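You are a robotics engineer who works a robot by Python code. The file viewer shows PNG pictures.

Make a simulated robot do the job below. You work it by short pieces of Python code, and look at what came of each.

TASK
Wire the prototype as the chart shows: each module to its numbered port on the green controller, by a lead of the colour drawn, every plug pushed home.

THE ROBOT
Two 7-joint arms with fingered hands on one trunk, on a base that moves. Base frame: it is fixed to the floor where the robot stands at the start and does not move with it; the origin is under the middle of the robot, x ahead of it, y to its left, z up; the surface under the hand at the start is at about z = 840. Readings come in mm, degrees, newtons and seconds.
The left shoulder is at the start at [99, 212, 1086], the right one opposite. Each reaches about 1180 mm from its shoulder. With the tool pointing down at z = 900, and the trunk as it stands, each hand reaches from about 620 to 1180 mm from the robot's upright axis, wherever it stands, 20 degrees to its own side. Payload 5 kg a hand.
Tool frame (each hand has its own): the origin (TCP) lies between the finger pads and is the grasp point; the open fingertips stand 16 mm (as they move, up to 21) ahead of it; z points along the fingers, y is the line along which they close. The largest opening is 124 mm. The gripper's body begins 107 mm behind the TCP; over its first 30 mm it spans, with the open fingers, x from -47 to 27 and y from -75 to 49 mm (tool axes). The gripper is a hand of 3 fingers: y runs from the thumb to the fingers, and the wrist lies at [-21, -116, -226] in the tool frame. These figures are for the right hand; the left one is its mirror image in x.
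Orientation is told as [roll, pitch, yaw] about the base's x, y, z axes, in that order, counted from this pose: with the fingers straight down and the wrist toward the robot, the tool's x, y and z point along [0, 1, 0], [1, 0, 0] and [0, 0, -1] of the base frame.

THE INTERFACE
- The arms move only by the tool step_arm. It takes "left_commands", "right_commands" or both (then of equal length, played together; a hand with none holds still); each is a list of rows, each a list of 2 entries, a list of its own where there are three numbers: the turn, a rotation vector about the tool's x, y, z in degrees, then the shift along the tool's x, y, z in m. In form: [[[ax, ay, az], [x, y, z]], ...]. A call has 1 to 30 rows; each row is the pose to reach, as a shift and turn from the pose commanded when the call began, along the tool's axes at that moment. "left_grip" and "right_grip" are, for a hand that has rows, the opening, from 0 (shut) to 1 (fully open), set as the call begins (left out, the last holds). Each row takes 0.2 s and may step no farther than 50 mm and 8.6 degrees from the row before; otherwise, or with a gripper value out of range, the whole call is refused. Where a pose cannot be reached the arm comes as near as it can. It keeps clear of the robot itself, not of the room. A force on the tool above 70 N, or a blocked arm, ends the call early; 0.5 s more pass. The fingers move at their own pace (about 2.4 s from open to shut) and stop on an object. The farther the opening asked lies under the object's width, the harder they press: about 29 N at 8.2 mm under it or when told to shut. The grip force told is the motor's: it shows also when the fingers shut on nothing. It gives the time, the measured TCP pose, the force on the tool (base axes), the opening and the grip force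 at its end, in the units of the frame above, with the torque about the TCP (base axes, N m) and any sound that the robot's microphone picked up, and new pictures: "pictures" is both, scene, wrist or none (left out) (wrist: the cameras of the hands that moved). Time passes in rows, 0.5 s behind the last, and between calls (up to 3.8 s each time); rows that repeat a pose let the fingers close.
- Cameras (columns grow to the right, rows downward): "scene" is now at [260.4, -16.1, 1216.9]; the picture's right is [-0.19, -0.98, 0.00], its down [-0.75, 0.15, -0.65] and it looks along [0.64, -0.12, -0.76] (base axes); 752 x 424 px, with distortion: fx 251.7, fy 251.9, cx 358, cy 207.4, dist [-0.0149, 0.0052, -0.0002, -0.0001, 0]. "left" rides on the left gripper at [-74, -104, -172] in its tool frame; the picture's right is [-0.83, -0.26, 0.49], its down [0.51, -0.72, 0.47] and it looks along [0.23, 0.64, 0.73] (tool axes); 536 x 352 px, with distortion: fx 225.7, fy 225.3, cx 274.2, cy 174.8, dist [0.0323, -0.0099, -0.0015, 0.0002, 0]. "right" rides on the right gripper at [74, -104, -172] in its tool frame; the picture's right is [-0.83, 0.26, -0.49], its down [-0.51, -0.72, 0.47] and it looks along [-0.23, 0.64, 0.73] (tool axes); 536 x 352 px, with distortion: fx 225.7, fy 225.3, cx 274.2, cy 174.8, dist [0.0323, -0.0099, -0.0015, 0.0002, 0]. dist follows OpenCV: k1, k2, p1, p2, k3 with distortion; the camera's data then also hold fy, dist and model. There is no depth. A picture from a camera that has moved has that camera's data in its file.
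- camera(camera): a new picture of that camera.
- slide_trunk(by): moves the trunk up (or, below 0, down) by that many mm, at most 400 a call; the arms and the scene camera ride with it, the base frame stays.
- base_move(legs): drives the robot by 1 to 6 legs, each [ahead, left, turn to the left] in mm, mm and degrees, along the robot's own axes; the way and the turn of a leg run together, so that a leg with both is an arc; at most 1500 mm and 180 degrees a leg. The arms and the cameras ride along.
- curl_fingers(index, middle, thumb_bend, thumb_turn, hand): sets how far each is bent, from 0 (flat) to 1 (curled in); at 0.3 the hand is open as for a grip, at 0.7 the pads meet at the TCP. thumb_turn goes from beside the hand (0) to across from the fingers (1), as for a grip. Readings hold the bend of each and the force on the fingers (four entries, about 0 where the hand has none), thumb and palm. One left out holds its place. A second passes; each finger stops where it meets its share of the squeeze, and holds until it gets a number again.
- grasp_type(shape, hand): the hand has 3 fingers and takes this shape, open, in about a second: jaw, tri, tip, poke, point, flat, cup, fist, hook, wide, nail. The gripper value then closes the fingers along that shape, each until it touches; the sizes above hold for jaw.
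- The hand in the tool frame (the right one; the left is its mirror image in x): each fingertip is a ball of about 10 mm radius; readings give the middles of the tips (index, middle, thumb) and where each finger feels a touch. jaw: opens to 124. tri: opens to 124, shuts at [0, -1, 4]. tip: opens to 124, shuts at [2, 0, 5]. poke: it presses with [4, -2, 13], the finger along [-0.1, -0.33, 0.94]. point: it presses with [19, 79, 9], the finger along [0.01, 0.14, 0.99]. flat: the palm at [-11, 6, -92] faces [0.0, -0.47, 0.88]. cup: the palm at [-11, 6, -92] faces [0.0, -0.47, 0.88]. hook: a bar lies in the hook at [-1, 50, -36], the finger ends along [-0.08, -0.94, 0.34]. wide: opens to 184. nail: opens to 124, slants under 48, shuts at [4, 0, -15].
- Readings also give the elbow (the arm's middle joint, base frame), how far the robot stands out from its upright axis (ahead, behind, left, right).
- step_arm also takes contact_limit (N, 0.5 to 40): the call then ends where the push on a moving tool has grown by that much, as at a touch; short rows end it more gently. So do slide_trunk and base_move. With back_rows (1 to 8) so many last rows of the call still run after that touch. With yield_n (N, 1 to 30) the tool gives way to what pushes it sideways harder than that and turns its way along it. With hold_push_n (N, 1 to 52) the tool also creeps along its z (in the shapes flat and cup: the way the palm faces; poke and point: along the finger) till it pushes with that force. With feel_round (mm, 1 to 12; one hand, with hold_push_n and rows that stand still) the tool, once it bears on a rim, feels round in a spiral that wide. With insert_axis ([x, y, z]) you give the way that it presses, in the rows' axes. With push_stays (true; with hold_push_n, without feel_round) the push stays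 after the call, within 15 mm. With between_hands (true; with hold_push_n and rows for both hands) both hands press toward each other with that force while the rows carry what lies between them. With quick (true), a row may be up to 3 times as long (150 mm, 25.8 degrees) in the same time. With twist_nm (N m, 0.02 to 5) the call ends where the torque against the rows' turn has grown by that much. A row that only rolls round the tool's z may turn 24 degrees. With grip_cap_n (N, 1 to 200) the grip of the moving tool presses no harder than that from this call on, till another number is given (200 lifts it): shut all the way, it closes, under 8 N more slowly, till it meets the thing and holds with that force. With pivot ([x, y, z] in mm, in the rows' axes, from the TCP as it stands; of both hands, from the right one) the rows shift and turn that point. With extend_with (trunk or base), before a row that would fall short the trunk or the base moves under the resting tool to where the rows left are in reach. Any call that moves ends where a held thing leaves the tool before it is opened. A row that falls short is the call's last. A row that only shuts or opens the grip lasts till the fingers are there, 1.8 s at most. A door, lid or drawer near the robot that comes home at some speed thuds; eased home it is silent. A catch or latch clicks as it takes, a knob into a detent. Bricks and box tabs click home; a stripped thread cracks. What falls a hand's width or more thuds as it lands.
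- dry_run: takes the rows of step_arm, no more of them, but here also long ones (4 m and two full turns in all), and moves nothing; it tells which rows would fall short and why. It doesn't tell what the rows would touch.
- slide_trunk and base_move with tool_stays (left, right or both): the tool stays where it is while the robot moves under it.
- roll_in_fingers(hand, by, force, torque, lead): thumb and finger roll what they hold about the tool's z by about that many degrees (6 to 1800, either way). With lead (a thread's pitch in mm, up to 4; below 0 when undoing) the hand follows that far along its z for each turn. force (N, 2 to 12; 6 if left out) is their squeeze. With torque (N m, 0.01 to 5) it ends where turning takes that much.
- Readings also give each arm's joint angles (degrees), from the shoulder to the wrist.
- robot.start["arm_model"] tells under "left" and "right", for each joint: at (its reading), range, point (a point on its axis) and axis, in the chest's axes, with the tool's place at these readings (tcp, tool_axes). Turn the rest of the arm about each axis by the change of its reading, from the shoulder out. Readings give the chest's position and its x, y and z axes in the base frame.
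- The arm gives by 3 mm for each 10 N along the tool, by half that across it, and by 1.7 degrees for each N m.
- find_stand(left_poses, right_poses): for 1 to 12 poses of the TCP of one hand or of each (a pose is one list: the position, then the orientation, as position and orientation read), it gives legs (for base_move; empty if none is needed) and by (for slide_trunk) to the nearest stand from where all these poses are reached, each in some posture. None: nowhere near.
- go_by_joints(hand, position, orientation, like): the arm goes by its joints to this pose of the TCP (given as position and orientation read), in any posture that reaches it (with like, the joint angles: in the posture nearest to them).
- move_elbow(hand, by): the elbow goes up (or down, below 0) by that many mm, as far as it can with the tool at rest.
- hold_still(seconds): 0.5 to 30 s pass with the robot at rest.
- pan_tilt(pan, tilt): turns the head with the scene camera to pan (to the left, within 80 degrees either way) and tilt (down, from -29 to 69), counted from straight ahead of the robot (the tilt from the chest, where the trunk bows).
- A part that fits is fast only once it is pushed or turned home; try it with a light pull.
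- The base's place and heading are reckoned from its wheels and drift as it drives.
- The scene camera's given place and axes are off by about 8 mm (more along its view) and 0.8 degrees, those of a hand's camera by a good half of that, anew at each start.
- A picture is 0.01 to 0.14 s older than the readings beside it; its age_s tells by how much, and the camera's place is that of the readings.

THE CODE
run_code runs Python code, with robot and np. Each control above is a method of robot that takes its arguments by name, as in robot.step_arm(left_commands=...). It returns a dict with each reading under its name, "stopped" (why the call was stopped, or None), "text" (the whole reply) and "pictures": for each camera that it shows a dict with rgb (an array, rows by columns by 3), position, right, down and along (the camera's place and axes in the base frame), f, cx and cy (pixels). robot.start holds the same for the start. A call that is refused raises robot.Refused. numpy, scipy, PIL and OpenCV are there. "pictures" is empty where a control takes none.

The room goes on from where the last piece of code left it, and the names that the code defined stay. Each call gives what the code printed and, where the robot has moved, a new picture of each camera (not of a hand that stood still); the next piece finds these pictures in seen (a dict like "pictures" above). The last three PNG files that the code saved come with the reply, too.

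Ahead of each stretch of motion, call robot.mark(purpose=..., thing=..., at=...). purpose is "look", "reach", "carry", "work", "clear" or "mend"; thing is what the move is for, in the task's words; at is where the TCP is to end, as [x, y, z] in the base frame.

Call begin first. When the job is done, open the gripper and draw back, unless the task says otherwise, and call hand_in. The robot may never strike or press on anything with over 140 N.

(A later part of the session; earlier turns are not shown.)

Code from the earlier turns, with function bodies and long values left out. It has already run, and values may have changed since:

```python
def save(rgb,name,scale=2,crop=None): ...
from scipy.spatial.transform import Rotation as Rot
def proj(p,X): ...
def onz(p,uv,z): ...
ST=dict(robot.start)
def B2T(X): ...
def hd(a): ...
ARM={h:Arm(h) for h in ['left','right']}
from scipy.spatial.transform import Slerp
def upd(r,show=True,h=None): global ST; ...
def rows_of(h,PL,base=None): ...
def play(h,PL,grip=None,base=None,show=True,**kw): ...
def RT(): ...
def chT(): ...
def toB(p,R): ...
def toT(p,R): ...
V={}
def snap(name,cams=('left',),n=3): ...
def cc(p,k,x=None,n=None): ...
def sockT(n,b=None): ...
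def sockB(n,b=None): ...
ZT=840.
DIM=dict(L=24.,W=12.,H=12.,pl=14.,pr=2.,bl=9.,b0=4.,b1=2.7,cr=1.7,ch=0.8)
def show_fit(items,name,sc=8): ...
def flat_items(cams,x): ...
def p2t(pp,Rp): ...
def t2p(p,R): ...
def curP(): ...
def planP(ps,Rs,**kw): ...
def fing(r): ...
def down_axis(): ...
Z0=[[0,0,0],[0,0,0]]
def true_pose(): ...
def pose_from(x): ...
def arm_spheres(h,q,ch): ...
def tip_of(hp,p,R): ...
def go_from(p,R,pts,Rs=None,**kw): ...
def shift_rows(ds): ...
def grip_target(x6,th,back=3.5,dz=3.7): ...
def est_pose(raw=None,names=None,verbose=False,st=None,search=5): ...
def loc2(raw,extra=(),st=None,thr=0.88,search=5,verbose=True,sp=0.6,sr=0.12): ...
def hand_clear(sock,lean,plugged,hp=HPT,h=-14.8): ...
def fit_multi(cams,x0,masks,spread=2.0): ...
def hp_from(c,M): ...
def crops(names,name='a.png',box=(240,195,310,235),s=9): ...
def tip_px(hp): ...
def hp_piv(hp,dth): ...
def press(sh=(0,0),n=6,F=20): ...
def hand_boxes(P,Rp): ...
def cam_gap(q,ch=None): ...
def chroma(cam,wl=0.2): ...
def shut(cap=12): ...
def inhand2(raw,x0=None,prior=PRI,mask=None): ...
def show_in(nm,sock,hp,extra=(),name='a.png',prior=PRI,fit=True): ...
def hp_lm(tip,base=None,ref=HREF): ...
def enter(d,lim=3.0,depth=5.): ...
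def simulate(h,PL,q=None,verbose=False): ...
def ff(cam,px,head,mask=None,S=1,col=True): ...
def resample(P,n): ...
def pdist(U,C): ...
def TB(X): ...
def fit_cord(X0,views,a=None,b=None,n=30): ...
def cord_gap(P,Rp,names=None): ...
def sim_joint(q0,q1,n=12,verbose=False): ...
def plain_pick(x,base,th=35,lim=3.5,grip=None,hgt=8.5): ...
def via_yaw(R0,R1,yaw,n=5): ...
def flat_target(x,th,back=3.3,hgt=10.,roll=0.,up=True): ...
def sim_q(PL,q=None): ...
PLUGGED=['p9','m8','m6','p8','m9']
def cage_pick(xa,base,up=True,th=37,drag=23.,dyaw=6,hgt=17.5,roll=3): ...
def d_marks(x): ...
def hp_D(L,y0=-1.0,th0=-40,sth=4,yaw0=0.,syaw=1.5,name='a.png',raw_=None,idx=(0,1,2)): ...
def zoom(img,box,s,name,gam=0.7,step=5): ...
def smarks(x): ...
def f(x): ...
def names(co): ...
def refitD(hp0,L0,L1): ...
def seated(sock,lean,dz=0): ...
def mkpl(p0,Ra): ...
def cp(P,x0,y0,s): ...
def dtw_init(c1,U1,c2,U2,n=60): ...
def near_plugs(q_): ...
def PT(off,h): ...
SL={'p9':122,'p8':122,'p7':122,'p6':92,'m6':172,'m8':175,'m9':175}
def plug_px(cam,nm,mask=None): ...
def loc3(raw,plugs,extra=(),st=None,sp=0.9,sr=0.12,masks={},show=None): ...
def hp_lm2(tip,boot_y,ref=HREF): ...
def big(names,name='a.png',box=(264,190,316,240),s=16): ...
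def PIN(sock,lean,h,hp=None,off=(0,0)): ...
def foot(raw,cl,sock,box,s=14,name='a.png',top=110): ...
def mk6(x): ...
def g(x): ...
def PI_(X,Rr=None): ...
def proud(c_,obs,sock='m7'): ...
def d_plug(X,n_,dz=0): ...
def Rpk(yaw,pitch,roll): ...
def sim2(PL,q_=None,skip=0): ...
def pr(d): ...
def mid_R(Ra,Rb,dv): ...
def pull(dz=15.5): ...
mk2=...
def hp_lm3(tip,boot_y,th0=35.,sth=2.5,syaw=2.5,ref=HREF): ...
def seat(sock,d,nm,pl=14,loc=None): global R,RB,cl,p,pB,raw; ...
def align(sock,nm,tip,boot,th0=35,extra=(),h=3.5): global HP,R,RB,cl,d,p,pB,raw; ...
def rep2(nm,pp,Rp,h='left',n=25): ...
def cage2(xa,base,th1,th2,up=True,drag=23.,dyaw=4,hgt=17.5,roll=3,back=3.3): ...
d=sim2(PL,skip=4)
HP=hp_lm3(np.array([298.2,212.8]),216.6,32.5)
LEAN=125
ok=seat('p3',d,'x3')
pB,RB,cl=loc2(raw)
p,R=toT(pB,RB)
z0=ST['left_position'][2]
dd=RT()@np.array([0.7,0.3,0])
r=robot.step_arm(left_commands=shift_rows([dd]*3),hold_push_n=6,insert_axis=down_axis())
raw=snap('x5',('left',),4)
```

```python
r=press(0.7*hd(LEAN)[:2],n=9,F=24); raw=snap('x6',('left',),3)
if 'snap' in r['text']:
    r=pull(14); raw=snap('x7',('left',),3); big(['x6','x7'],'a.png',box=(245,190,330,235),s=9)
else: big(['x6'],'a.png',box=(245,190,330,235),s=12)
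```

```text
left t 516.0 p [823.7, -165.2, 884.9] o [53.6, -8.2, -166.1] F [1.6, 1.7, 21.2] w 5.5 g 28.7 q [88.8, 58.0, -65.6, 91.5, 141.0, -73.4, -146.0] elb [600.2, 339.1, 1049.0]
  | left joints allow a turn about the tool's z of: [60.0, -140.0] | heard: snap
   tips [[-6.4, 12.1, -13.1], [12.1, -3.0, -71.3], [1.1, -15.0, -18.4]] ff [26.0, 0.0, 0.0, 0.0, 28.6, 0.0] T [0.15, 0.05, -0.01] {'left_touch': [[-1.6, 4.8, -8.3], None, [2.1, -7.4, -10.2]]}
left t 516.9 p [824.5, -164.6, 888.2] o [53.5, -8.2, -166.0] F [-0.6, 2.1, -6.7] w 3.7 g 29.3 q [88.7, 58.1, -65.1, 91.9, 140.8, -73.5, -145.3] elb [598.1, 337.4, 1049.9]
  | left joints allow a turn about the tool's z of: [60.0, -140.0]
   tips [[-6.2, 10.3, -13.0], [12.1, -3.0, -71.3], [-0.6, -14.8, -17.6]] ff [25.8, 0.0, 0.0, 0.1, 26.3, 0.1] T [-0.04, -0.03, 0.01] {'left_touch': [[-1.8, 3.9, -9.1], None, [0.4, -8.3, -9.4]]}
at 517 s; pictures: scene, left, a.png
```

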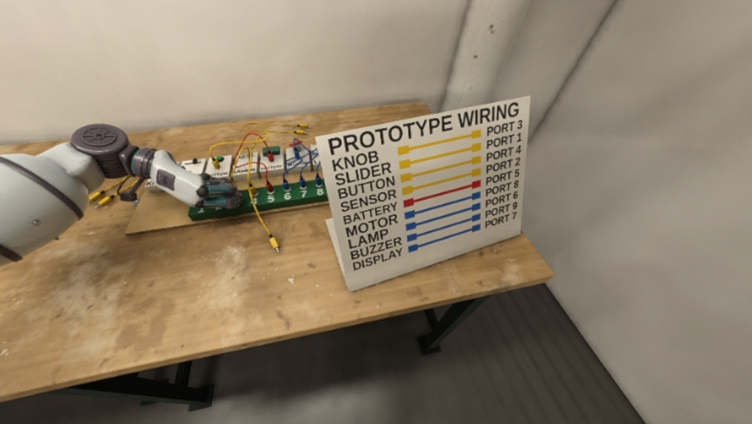

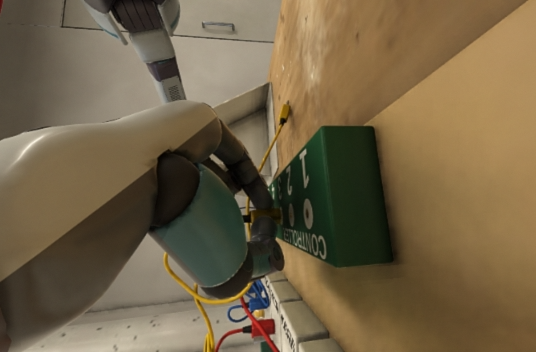

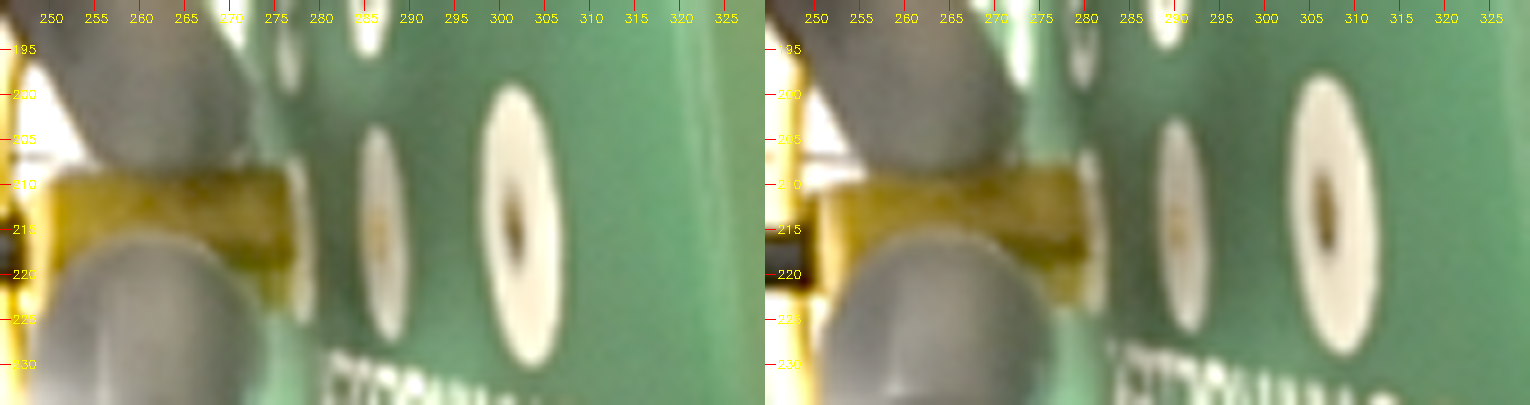

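```python
PLUGGED.append('p3'); SL['p3']=LEAN
xa=np.array([296.9,-83.8,-108.3])
P,Rp=flat_target(xa,32,hgt=17.5,roll=3); Ph=P-36*Rp[:,2]
P0_,Rp0_=curP(); P1=P0_-22*Rp0_[:,2]+[0,0,8]; P2=P0_-45*Rp0_[:,2]+[0,0,35]
print(P0_,P2,Ph)
for dv in ([0,0,0],[0,0,25],[0,0,-25],[20,0,0],[-20,0,0],[0,20,0],[0,-20,0]):
    PL=planP([P0_,P1,P2],[Rp0_,Rp0_],step=16,e1=False)+planP([P2,P2+[-10,20,130],np.array([120,90,1130]),np.array([290,-30,1080]),Ph+[5,15,70],Ph],[Rp0_,mid_R(Rp0_,Rp,dv),Rp,Rp],ts=[0,0.45,0.85,1],step=45,astep=8.2,e0=False)
    d_=sim2(PL,skip=4); print(dv,end=' '); pr(d_)
```

```text
[ -2.91959303  83.23845081 893.6840298 ] [-20.36558773 114.98827612 955.37833372] [302.89484952 -60.58458378 888.96523608]
[0, 0, 0] {'n': 25, 'q': [119.0, 27.0, -108.0, 58.0, 129.0, -28.0, 4.0], 'ez': 1164, 'err': 0.0, 'mm': 15, 'jump': 9, 'cam': 92, 'table': 88, 'wall': 83, 'boxes': 64, 'feat': 78, 'plugs': 41}
[0, 0, 25] {'n': 26, 'q': [117.0, 28.0, -103.0, 58.0, 124.0, -30.0, 7.0], 'ez': 1151, 'err': 0.0, 'mm': 14, 'jump': 16, 'cam': 99, 'table': 88, 'wall': 83, 'boxes': 64, 'feat': 78, 'plugs': 41}
[0, 0, -25] {'n': 26, 'q': [120.0, 27.0, -108.0, 58.0, 130.0, -28.0, 4.0], 'ez': 1165, 'err': 0.0, 'mm': 15, 'jump': 12, 'cam': 62, 'table': 88, 'wall': 83, 'boxes': 64, 'feat': 78, 'plugs': 41}
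[20, 0, 0] {'n': 26, 'q': [114.0, 28.0, -95.0, 58.0, 115.0, -33.0, 10.0], 'ez': 1128, 'err': 0.0, 'mm': 19, 'jump': 10, 'cam': 89, 'table': 88, 'wall': 83, 'boxes': 64, 'feat': 78, 'plugs': 41}
[-20, 0, 0] {'n': 26, 'q': [125.0, 25.0, -121.0, 58.0, 149.0, -24.0, -6.0], 'ez': 1200, 'err': 0.0, 'mm': 1, 'jump': 9, 'cam': 99, 'table': 88, 'wall': 83, 'boxes': 64, 'feat': 78, 'plugs': 41}
[0, 20, 0] {'n': 26, 'q': [118.0, 28.0, -106.0, 58.0, 127.0, -29.0, 6.0], 'ez': 1158, 'err': 0.0, 'mm': 15, 'jump': 11, 'cam': 82, 'table': 88, 'wall': 83, 'boxes': 64, 'feat': 78, 'plugs': 41}
[0, -20, 0] {'n': 26, 'q': [122.0, 27.0, -113.0, 58.0, 137.0, -26.0, 1.0], 'ez': 1178, 'err': 0.0, 'mm': 14, 'jump': 9, 'cam': 99, 'table': 88, 'wall': 83, 'boxes': 64, 'feat': 78, 'plugs': 41}
at 517 s; pictures: none, as the robot has not moved
```

```python
robot.mark(purpose='clear',thing='yellow plug in port 3',at=[float(v) for v in toB(*p2t(P2,Rp0_))[0]])
r=robot.step_arm(left_commands=[Z0],left_grip=22/124); upd(r,True,'left')
P0_,Rp0_=curP(); P1=P0_-22*Rp0_[:,2]+[0,0,8]; P2=P0_-45*Rp0_[:,2]+[0,0,35]
PL=planP([P0_,P1,P2],[Rp0_,Rp0_],step=16,e1=False)+planP([P2,P2+[-10,20,130],np.array([120,90,1130]),np.array([290,-30,1080]),Ph+[5,15,70],Ph],[Rp0_,mid_R(Rp0_,Rp,[5,0,0]),Rp,Rp],ts=[0,0.45,0.85,1],step=45,astep=8.2,e0=False)
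print([t2p(*toT(*x))[0].round().tolist() for x in PL])
k=8
r=play('left',PL[:k],base=true_pose()); PLrest=PL[k:]
snap('x8',('left','scene','right'),3)
save(V['x8_scene']['rgb'],'b.png',5,(130,100,330,290))
save(V['x8_right']['rgb'],'c.png',6,(20,120,190,270))
```

```text
left t 519.1 p [824.4, -164.4, 888.2] o [53.5, -8.2, -165.9] F [0.6, 0.1, -0.7] w 23.8 g 0.0 q [88.6, 58.1, -65.0, 91.9, 140.8, -73.5, -145.5] elb [598.1, 337.4, 1049.9]
  | left joints allow a turn about the tool's z of: [60.0, -140.0]
[[-5.0, 88.0, 900.0], [-10.0, 96.0, 913.0], [-14.0, 103.0, 927.0], [-17.0, 109.0, 941.0], [-21.0, 115.0, 955.0], [-21.0, 121.0, 1000.0], [-15.0, 124.0, 1041.0], [-1.0, 124.0, 1073.0], [20.0, 119.0, 1096.0], [49.0, 111.0, 1109.0], [82.0, 99.0, 1116.0], [115.0, 84.0, 1118.0], [149.0, 66.0, 1116.0], [183.0, 45.0, 1111.0], [214.0, 23.0, 1102.0], [242.0, 4.0, 1091.0], [264.0, -12.0, 1077.0], [281.0, -24.0, 1061.0], [292.0, -33.0, 1042.0], [299.0, -38.0, 1021.0], [302.0, -41.0, 998.0], [304.0, -44.0, 975.0], [305.0, -51.0, 935.0], [304.0, -57.0, 904.0], [303.0, -61.0, 889.0]]
left t 521.3 p [840.2, -127.0, 1067.9] o [42.6, -20.6, -146.0] F [-0.6, 0.2, 0.3] w 23.8 g 0.1 q [100.5, 65.5, -62.3, 97.1, 147.1, -69.4, -112.9] elb [585.5, 374.4, 1123.4]
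  | left joints allow a turn about the tool's z of: [100.0, -80.0]
at 521 s; pictures: scene, left, b.png, c.png
```

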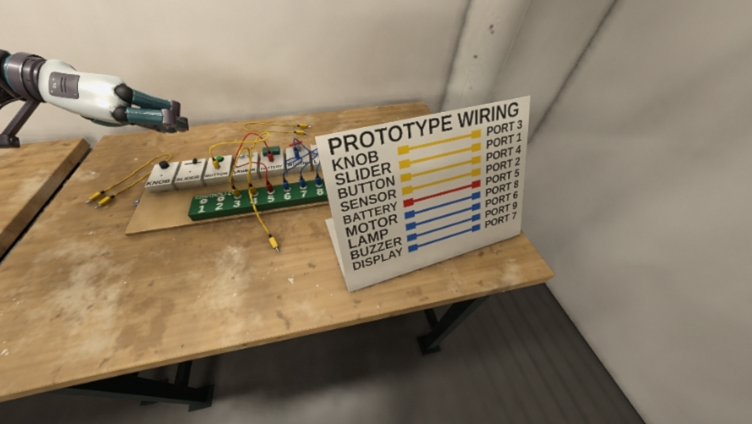

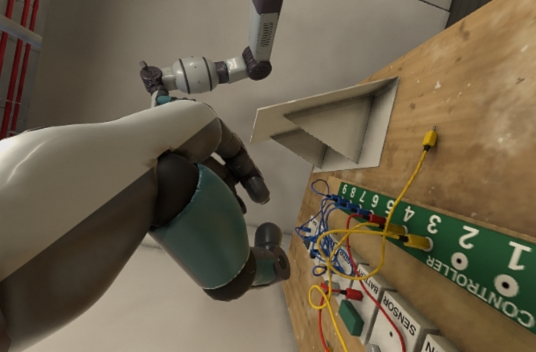

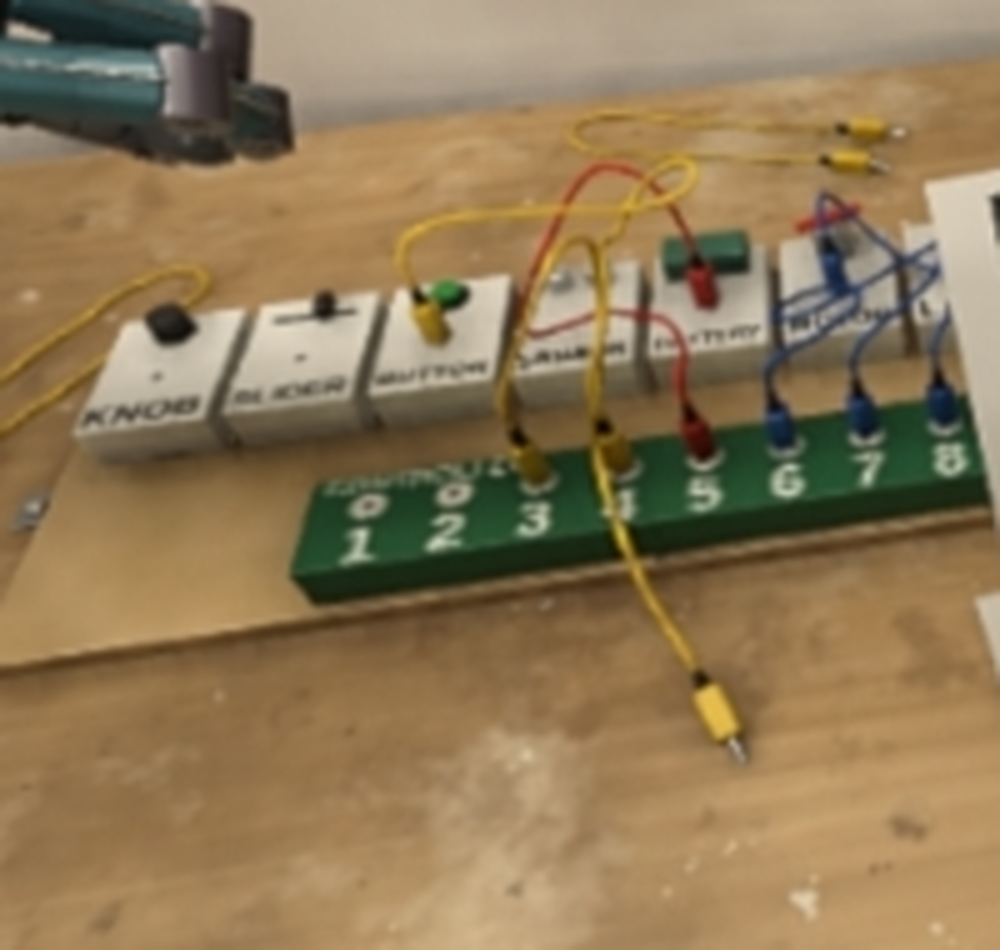

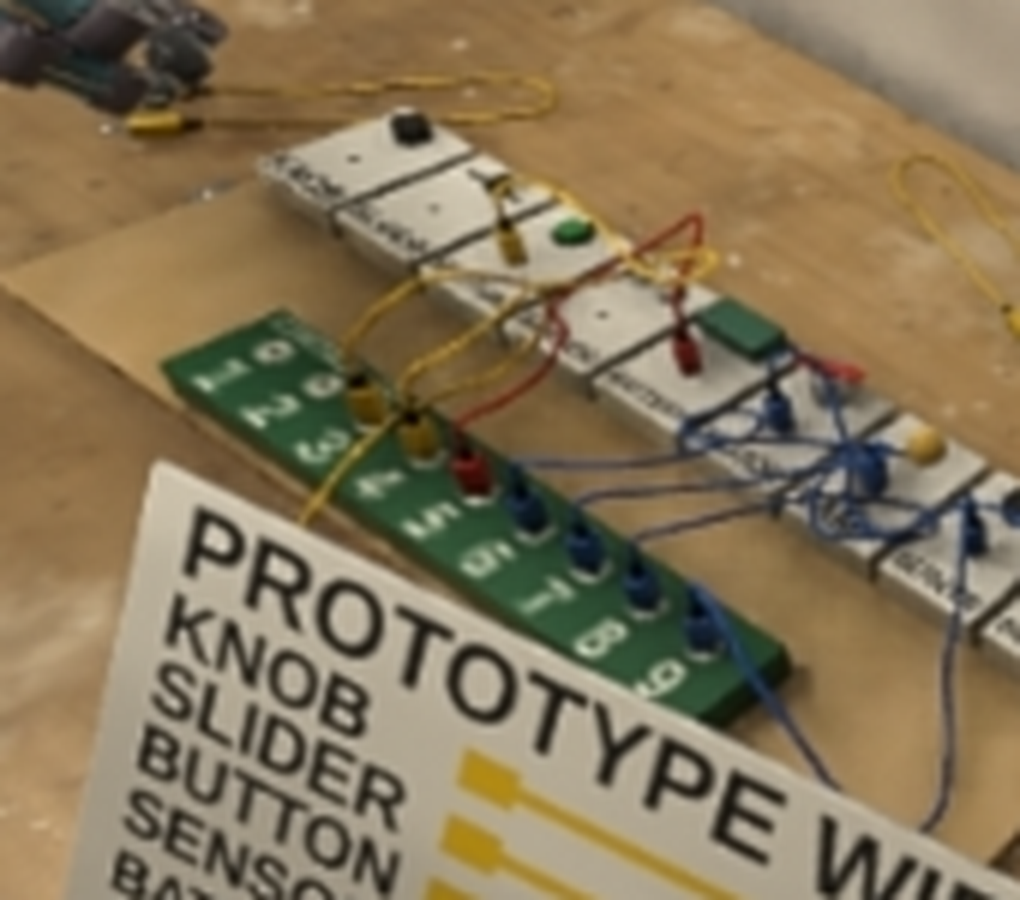

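```python
save(V['x8_left']['rgb'],'a.png',5,(290,170,480,352))
```

```text
at 521 s; pictures: a.png
```

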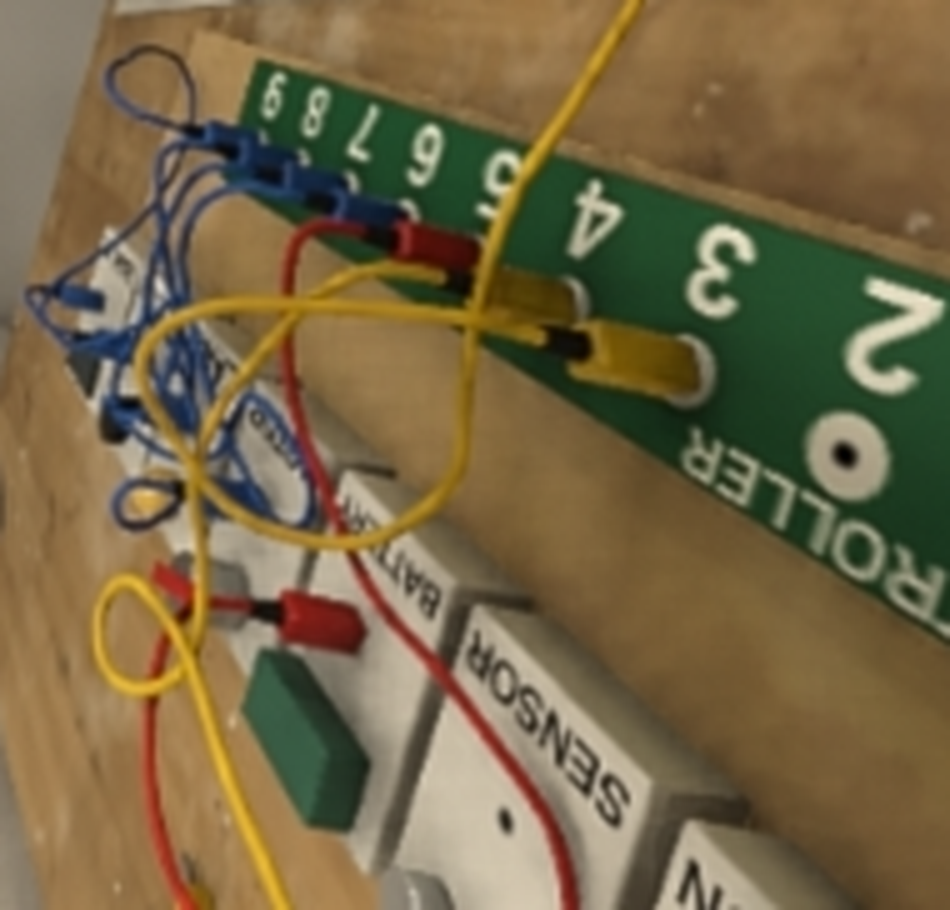

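```python
q_=np.array(ST['left_joint angles'],float); ch=chT()
pts=np.array([[50,55,1000],[150,30,995],[150,0,985],[130,110,970],[130,60,975]])
mn=[]
for pp,RR in PLrest:
    q_,e=ARM['left'].ik(*toT(pp,RR),ch,q_,30); S=arm_spheres('left',q_,ch); mn.append(int(min((np.linalg.norm(S[:,:3]-x,axis=1)-S[:,3]).min() for x in pts)))
print(mn)
robot.mark(purpose='reach',thing='next yellow lead (for port 2)',at=[float(v) for v in PLrest[-1][0]])
r=play('left',PLrest,22/124,base=true_pose())
raw=snap('y1',('left',),4); pB,RB,cl=loc2(raw)
save(raw['rgb'],'a.png',6,(220,150,370,280))
```

```text
[108, 111, 117, 124, 115, 106, 99, 100, 104, 109, 111, 107, 102, 97, 81, 57, 43]
left t 525.2 p [1067.3, -386.9, 873.9] o [-32.4, -3.8, -32.4] F [-0.1, -0.7, 0.1] w 23.8 g 0.0 q [118.0, 27.7, -104.7, 57.7, 126.3, -29.1, 5.3] elb [719.3, 91.7, 1155.6]
  | left joints allow a turn about the tool's z of: [40.0, -100.0]
no sockets
at 525 s; pictures: scene, left, a.png
```

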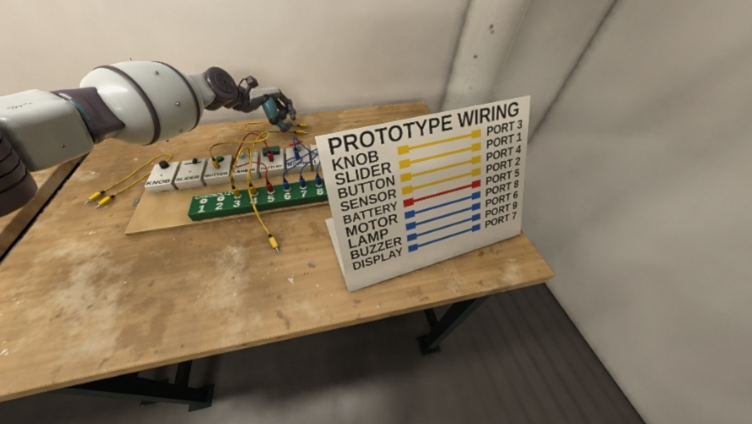

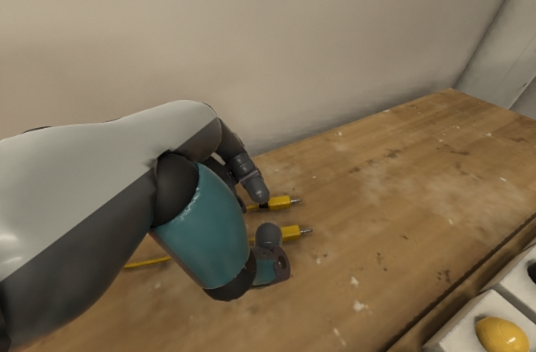

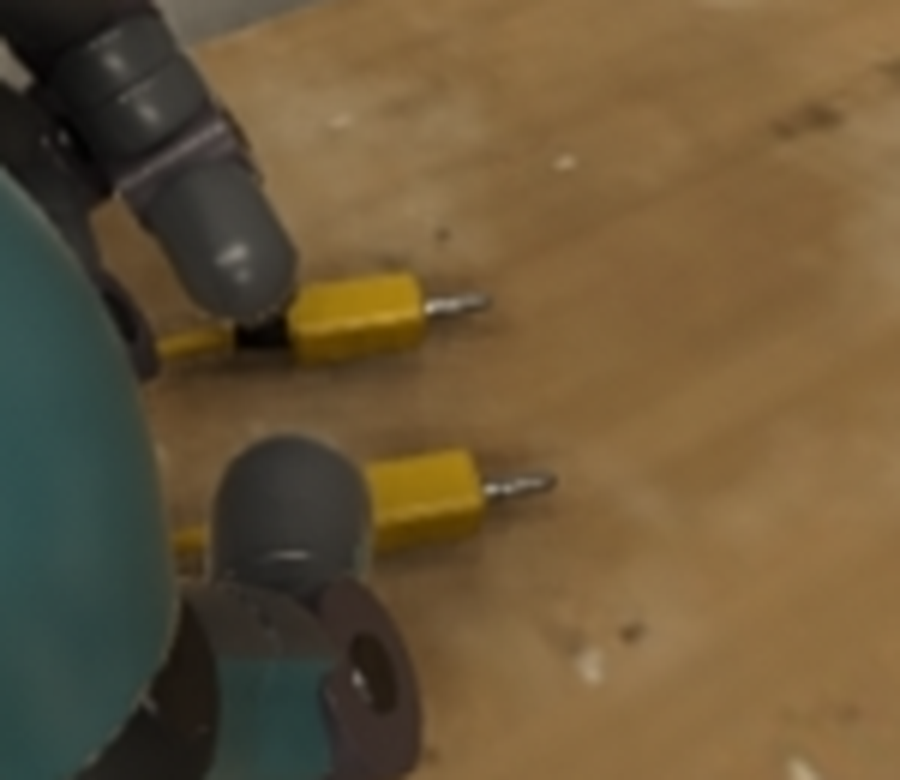

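```python
xa=ff(cl,(289,232.5),-108,mk2); xb=ff(cl,(279.5,203),-108,mk2); print(xa,xb,curP()[0])
show_fit(flat_items([cl],xa) + flat_items([cl],xb),'a.png') if False else None
c_,M_=pose_from([xa[0],xa[1],ZT+5.5,xa[2],0,0]); c2,M2=pose_from([xb[0],xb[1],ZT+5.5,xb[2],0,0]); show_fit([(cl,c_,M_,DIM),(cl,c2,M2,DIM)],'a.png')
PL,x1=cage2(xa,(pB,RB),32,37,True,back=6.3); pr(sim2(PL)); print(x1,[t2p(*toT(*x))[0].round(1).tolist() for x in PL])
```

```text
[ 297.15649927  -85.46219077 -108.35929576] [ 335.17747166  -98.4130591  -108.31408552] [301.72676941 -62.32421977 890.15769635]
{'n': 9, 'q': [112.0, 26.0, -98.0, 53.0, 131.0, -35.0, -3.0], 'ez': 1112, 'err': 0.0, 'mm': 32, 'jump': 6, 'cam': 99, 'table': 43, 'wall': 87, 'boxes': 44, 'feat': 48, 'plugs': 47}
[ 281.496349    -80.26510568 -112.35929576] [[301.3, -67.2, 879.4], [300.7, -72.3, 868.8], [299.6, -78.0, 858.5], [292.4, -75.6, 858.5], [285.1, -73.2, 858.5], [277.8, -70.8, 858.5], [280.4, -71.5, 855.9], [282.0, -71.9, 852.6], [282.5, -72.0, 849.0]]
at 525 s; pictures: a.png
```

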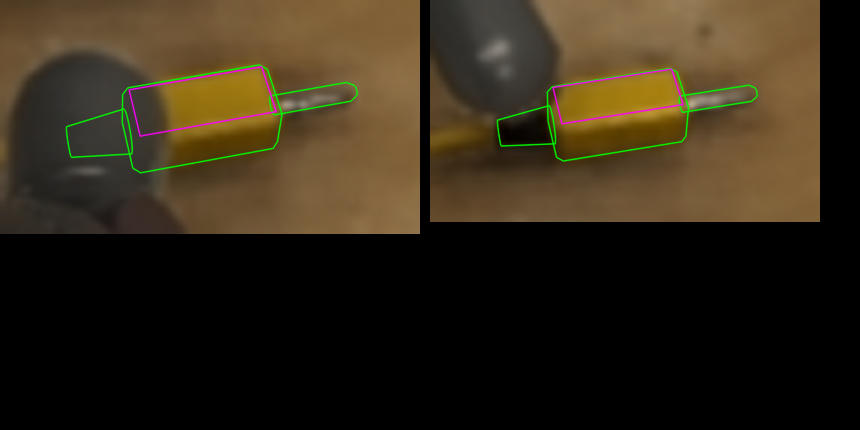

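```python
r=play('left',PL,17/124,base=(pB,RB),contact_limit=4); fing(r)
raw=snap('y2',('left',),4); big(['y2'],'a.png',box=(240,170,315,245),s=10)
```

```text
left t 528.9 p [1044.1, -390.3, 837.4] o [-37.0, -0.3, -36.4] F [-0.4, 0.6, 1.7] w 16.7 g 0.1 q [111.5, 26.5, -96.9, 53.4, 129.6, -36.2, -2.3] elb [713.2, 82.2, 1108.3]
STOPPED: stopped in row 9 (left hand): the force on the tool changed by as much as was asked; the commanded pose now lies on the row's line, as far along as the tool got
  | left joints allow a turn about the tool's z of: [40.0, -100.0] | stopped in row 9 (left hand): the force on the tool changed by as much as was asked; the commanded pose now lies on the row's line, as far along as the tool got
   tips [[-5.1, 18.4, -13.6], [13.5, -4.5, -56.0], [-3.0, -20.0, -16.3]] ff [0.0, 0.1, 0.0, 0.0, 0.8, 0.1] T [0.01, 0.02, 0.03] {'left_touch': [None, None, [3.7, -22.2, -5.6]]}
at 529 s; pictures: scene, left, a.png
```

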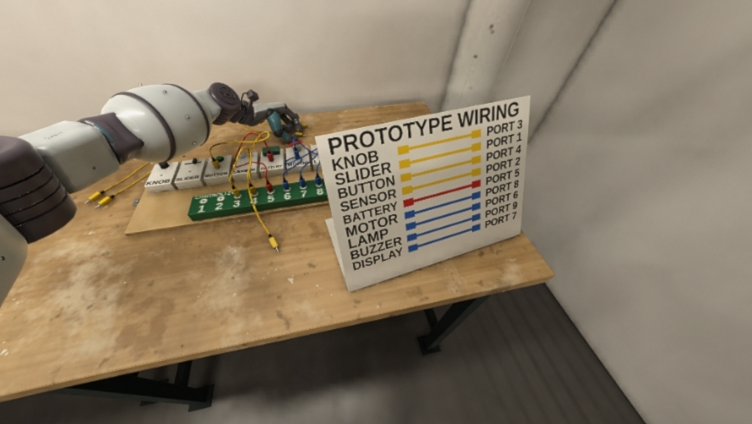

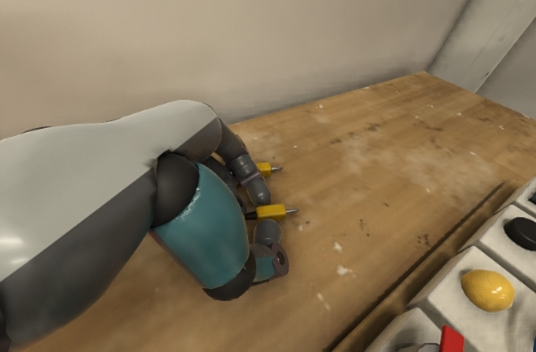

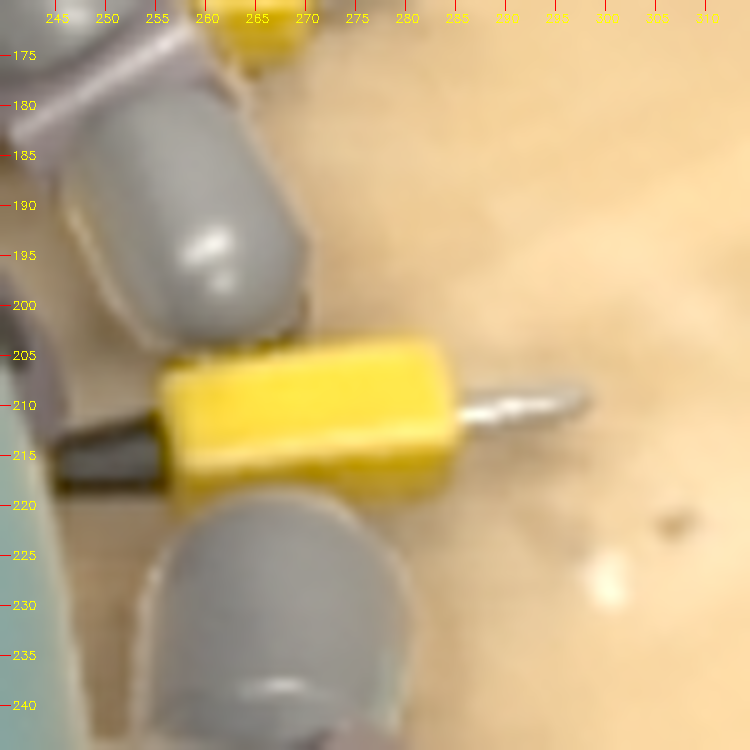

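```python
r=shut()
raw=snap('y3',('left',),4); big(['y3'],'a.png',box=(240,185,315,245),s=11)
```

```text
left t 531.0 p [1043.1, -390.5, 835.9] o [-37.0, -0.3, -36.4] F [0.0, 1.1, 3.3] w 7.8 g 13.0 q [111.4, 26.5, -96.8, 53.3, 129.5, -36.2, -2.3] elb [716.8, 81.8, 1109.8]
  | left joints allow a turn about the tool's z of: [40.0, -100.0]
   tips [[-5.9, 12.9, -14.8], [13.4, -3.0, -70.8], [-2.9, -15.2, -16.9]] ff [9.4, 0.1, 0.0, 0.0, 12.1, 0.1] T [0.06, 0.03, 0.01] {'left_touch': [[-2.7, 5.3, -12.1], None, [-1.0, -8.9, -11.8]]}
at 531 s; pictures: scene, left, a.png
```

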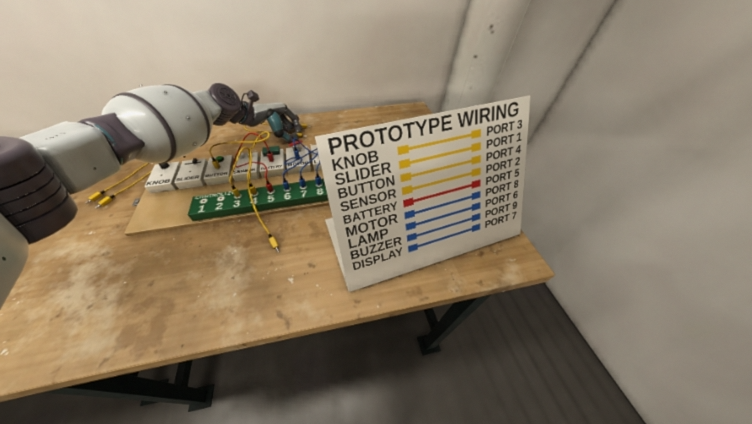

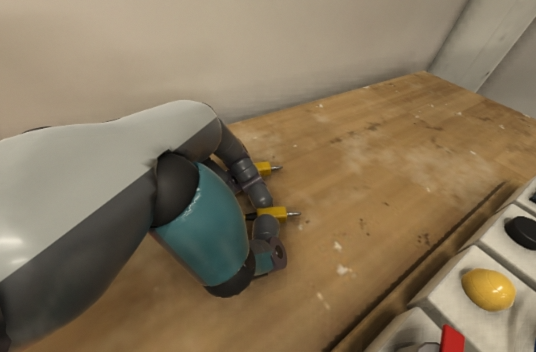

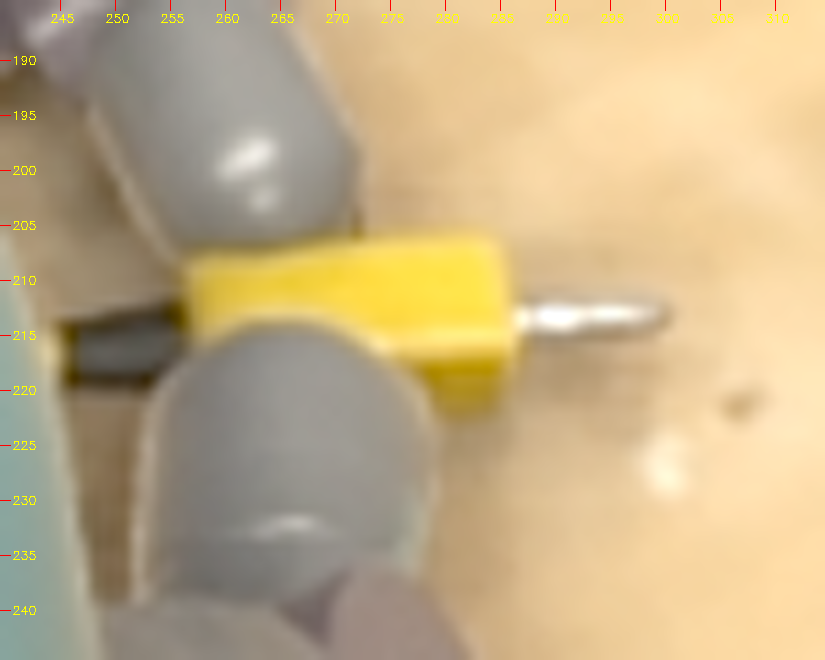

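```python
HP=hp_lm3(np.array([300.3,213.0]),216.0,37)
LEAN=125
P0_,Rp0_=curP(); Pf,Rf=PIN('p2',LEAN,24,HP)
print(P0_, np.degrees(Rot.from_matrix(Rf@Rp0_.T).as_rotvec()))
Ppause=np.array([-215,195,1285.])
res=[]
for dv in ([0,0,0],[0,-20,0],[0,-35,0],[0,-20,20],[-15,-25,0],[15,-25,0],[0,-30,-20]):
    Rm=mid_R(Rp0_,Rf,dv)
    PL=planP([P0_,P0_+[3,5,150],np.array([285,-20,1330]),np.array([230,30,1450]),np.array([40,150,1440]),np.array([-170,200,1400]),Ppause],[Rp0_,Rp0_,Rm,Rf,Rf],ts=[0,0.06,0.42,0.9,1],step=48,astep=8.3)
    d_=sim2(PL,skip=3); print(dv,end=' '); pr(d_)
    PL2=planP([Ppause,Ppause+[5,0,-120],np.array([-120,165,1060]),Pf+[-10,3,70],Pf],[Rf,Rf],step=40); d2=sim2(PL2,d_['q']); print('    ',end=''); pr(d2)
print([t2p(*toT(*x))[0].round().tolist() for x in PL])
```

```text
lm3 [ 1.5  0.2  2.2  0.7 -0.6] [ -7.2  -2.1 -11.1  37.3  -7.5  -3. ]
[282.0657051  -71.8346121  851.65842667] [   5.67232072 -104.83814565  -91.97605649]
[0, 0, 0] {'n': 27, 'q': [112.0, 84.0, -51.0, 112.0, 163.0, -87.0, -116.0], 'ez': 1197, 'err': 0.0, 'mm': 1, 'jump': 9, 'cam': 52, 'wall': 98, 'feat': 116}
    {'n': 13, 'q': [94.0, 61.0, -68.0, 91.0, 144.0, -77.0, -145.0], 'ez': 1083, 'err': 0.0, 'mm': 1, 'jump': 4, 'cam': 86, 'table': 100, 'boxes': 45, 'feat': 114, 'plugs': 23}
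[0, -20, 0] {'n': 27, 'q': [111.0, 83.0, -49.0, 112.0, 163.0, -87.0, -116.0], 'ez': 1195, 'err': 0.0, 'mm': 1, 'jump': 8, 'cam': 58, 'wall': 101, 'feat': 118}
    {'n': 13, 'q': [93.0, 61.0, -66.0, 91.0, 143.0, -77.0, -144.0], 'ez': 1077, 'err': 0.0, 'mm': 1, 'jump': 4, 'cam': 85, 'table': 100, 'boxes': 45, 'feat': 114, 'plugs': 23}
[0, -35, 0] {'n': 28, 'q': [109.0, 83.0, -48.0, 112.0, 162.0, -87.0, -116.0], 'ez': 1194, 'err': 0.0, 'mm': 1, 'jump': 8, 'cam': 61, 'wall': 104, 'feat': 116}
    {'n': 13, 'q': [92.0, 61.0, -64.0, 91.0, 142.0, -77.0, -144.0], 'ez': 1074, 'err': 0.0, 'mm': 1, 'jump': 4, 'cam': 85, 'table': 100, 'boxes': 45, 'feat': 114, 'plugs': 23}
[0, -20, 20] {'n': 27, 'q': [112.0, 84.0, -51.0, 112.0, 163.0, -87.0, -116.0], 'ez': 1197, 'err': 0.0, 'mm': 1, 'jump': 9, 'cam': 63, 'wall': 103, 'feat': 117}
    {'n': 13, 'q': [94.0, 61.0, -68.0, 91.0, 144.0, -77.0, -145.0], 'ez': 1083, 'err': 0.0, 'mm': 1, 'jump': 4, 'cam': 86, 'table': 100, 'boxes': 45, 'feat': 114, 'plugs': 23}
[-15, -25, 0] {'n': 27, 'q': [103.0, 83.0, -40.0, 112.0, 162.0, -88.0, -115.0], 'ez': 1186, 'err': 0.0, 'mm': 2, 'jump': 8, 'cam': 57, 'wall': 104, 'feat': 118}
    {'n': 13, 'q': [87.0, 60.0, -57.0, 91.0, 139.0, -79.0, -141.0], 'ez': 1053, 'err': 0.0, 'mm': 2, 'jump': 5, 'cam': 84, 'table': 100, 'boxes': 45, 'feat': 114, 'plugs': 23}
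[15, -25, 0] {'n': 28, 'q': [117.0, 84.0, -56.0, 112.0, 163.0, -87.0, -117.0], 'ez': 1201, 'err': 0.0, 'mm': 0, 'jump': 7, 'cam': 61, 'wall': 100, 'feat': 116}
    {'n': 13, 'q': [97.0, 62.0, -72.0, 91.0, 146.0, -76.0, -146.0], 'ez': 1095, 'err': 0.0, 'mm': 1, 'jump': 4, 'cam': 86, 'table': 100, 'boxes': 45, 'feat': 114, 'plugs': 23}
[0, -30, -20] {'n': 29, 'q': [111.0, 84.0, -49.0, 112.0, 163.0, -87.0, -116.0], 'ez': 1196, 'err': 0.0, 'mm': 1, 'jump': 15, 'cam': 55, 'wall': 100, 'feat': 112}
    {'n': 13, 'q': [93.0, 61.0, -66.0, 91.0, 143.0, -77.0, -144.0], 'ez': 1079, 'err': 0.0, 'mm': 1, 'jump': 4, 'cam': 85, 'table': 100, 'boxes': 45, 'feat': 114, 'plugs': 23}
[[283.0, -71.0, 875.0], [283.0, -69.0, 922.0], [284.0, -65.0, 966.0], [284.0, -62.0, 1009.0], [285.0, -58.0, 1053.0], [285.0, -52.0, 1097.0], [285.0, -47.0, 1142.0], [285.0, -40.0, 1186.0], [284.0, -34.0, 1228.0], [282.0, -27.0, 1265.0], [279.0, -21.0, 1299.0], [275.0, -14.0, 1328.0], [269.0, -7.0, 1354.0], [263.0, -0.0, 1376.0], [256.0, 6.0, 1393.0], [238.0, 20.0, 1417.0], [204.0, 45.0, 1437.0], [166.0, 70.0, 1445.0], [127.0, 95.0, 1445.0], [86.0, 118.0, 1441.0], [44.0, 138.0, 1437.0], [1.0, 156.0, 1431.0], [-43.0, 169.0, 1424.0], [-88.0, 180.0, 1414.0], [-129.0, 189.0, 1395.0], [-165.0, 194.0, 1366.0], [-193.0, 196.0, 1329.0], [-209.0, 196.0, 1300.0], [-215.0, 195.0, 1285.0]]
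at 531 s; pictures: none, as the robot has not moved
```

```python
Ppause=np.array([-230,195,1290.])
Rpa=Slerp([0,1],Rot.from_matrix([mid_R(Rp0_,Rf,[0,-25,5]),Rf]))(0.8).as_matrix()
PL=planP([P0_,P0_+[3,5,150],np.array([285,-20,1330]),np.array([230,30,1450]),np.array([40,150,1440]),np.array([-180,200,1400]),Ppause],[Rp0_,Rp0_,mid_R(Rp0_,Rf,[0,-25,5]),Rpa],ts=[0,0.06,0.45,1],step=46,astep=8.3)
d_=sim2(PL,skip=3); pr(d_)
dr=robot.dry_run(left_commands=rows_of('left',PL,true_pose())); print(dr['text'][:400])
if dr['text'].startswith('every row'):
    robot.mark(purpose='carry',thing='yellow lead to port 2',at=[float(v) for v in toB(*p2t(Pf,Rf))[0]])
    r=play('left',PL,base=true_pose()); fing(r)
    snap('y4',('left','scene','right'),3)
    save(V['y4_scene']['rgb'],'b.png',2)
    save(V['y4_right']['rgb'],'c.png',2)
```

```text
{'n': 28, 'q': [74.0, 88.0, -13.0, 116.0, 164.0, -79.0, -109.0], 'ez': 1192, 'err': 0.0, 'mm': 0, 'jump': 24, 'cam': 72, 'wall': 101, 'feat': 113}
every row is in reach
left fingertips at the last pose, as now bent (base frame): [[627.0, 19.0, 1290.0], [639.0, 59.0, 1334.0], [653.0, 30.0, 1287.0]]
left t 539.4 p [644.4, 9.8, 1283.1] o [51.4, -13.9, -155.8] F [-0.8, 0.1, 0.5] w 7.3 g 4.6 q [106.6, 89.1, -45.5, 116.0, 165.0, -79.0, -109.8] elb [430.5, 486.6, 1197.6]
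  | left joints allow a turn about the tool's z of: [100.0, 0.0]
   tips [[-5.9, 12.9, -14.8], [12.6, -3.3, -70.2], [-2.9, -15.2, -16.9]] ff [4.7, 0.0, 0.0, 0.0, 4.8, 0.1] T [0.04, -0.01, -0.01] {'left_touch': [[-4.6, 4.8, -14.8], None, [-4.1, -5.4, -16.2]]}
at 540 s; pictures: scene, left, b.png, c.png
```

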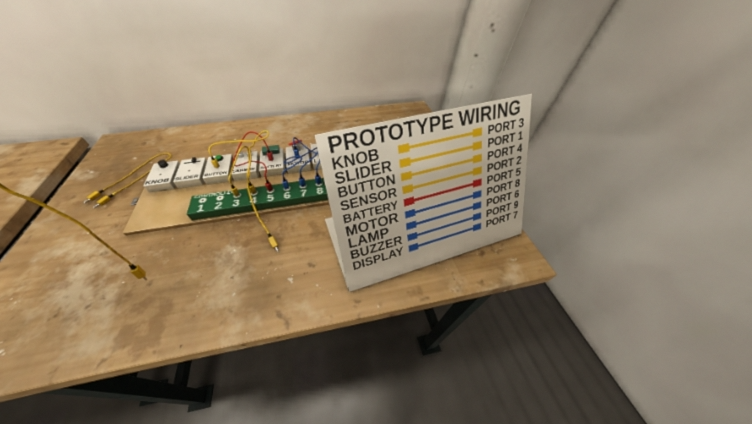

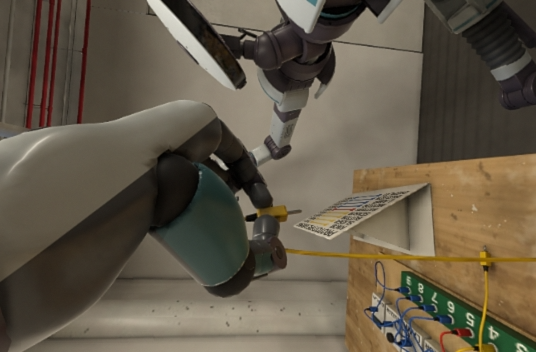

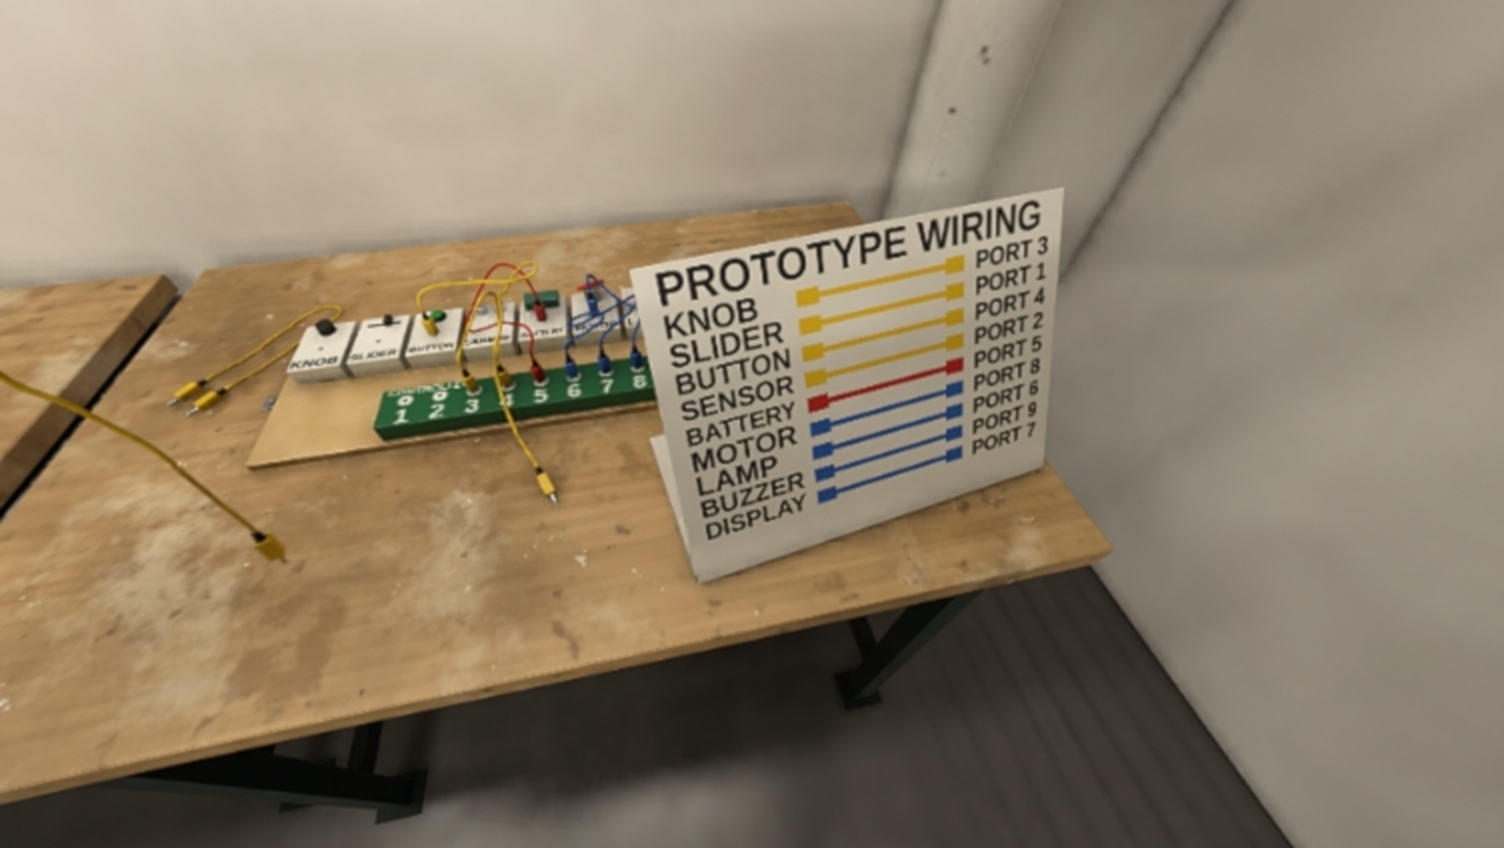

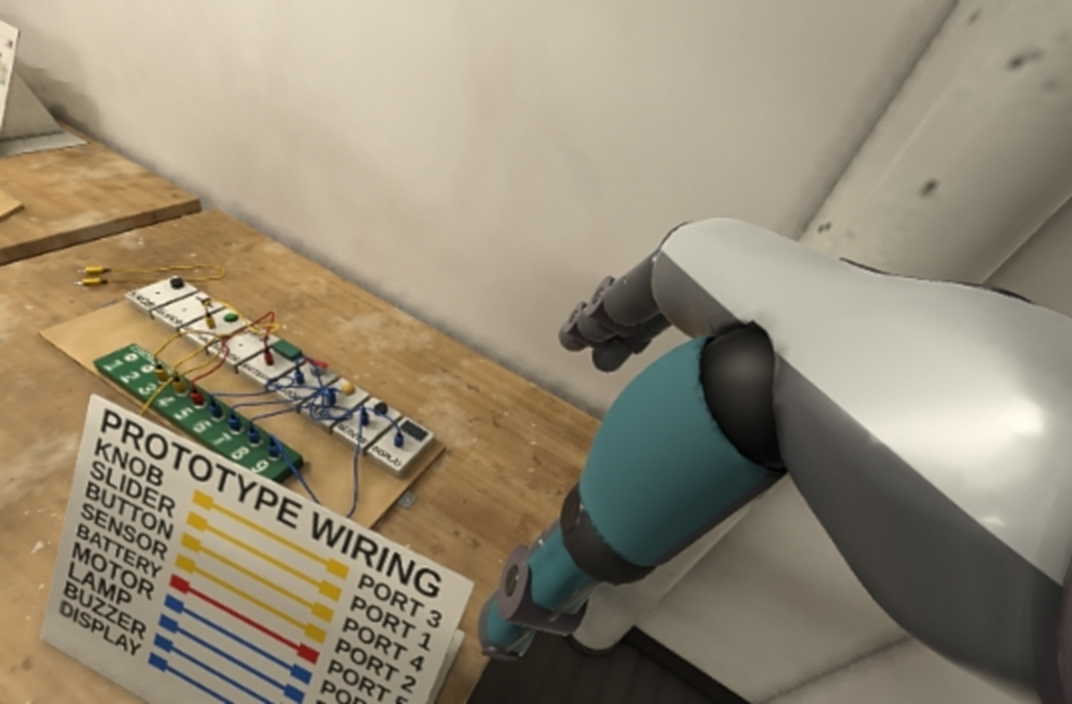

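```python
big(['y3','y4'],'a.png',box=(240,185,315,245),s=9)
cs=cc(V['y4_scene'],'scene')
for z in (900,915,930): print(z,B2T(onz(cs,np.array([143,281.]),z)[0]).round())
print(curP())
```

```text
900 [-208.  214.  900.]
915 [-217.  203.  915.]
930 [-226.  191.  930.]
(array([-228.07278121,  193.68010768, 1288.98450318]), array([[ 0.51782508, -0.73218444,  0.44245128],
       [-0.3724559 , -0.6585559 , -0.65389657],
       [ 0.7701518 ,  0.17381045, -0.61372318]]))
at 543 s; pictures: a.png
```

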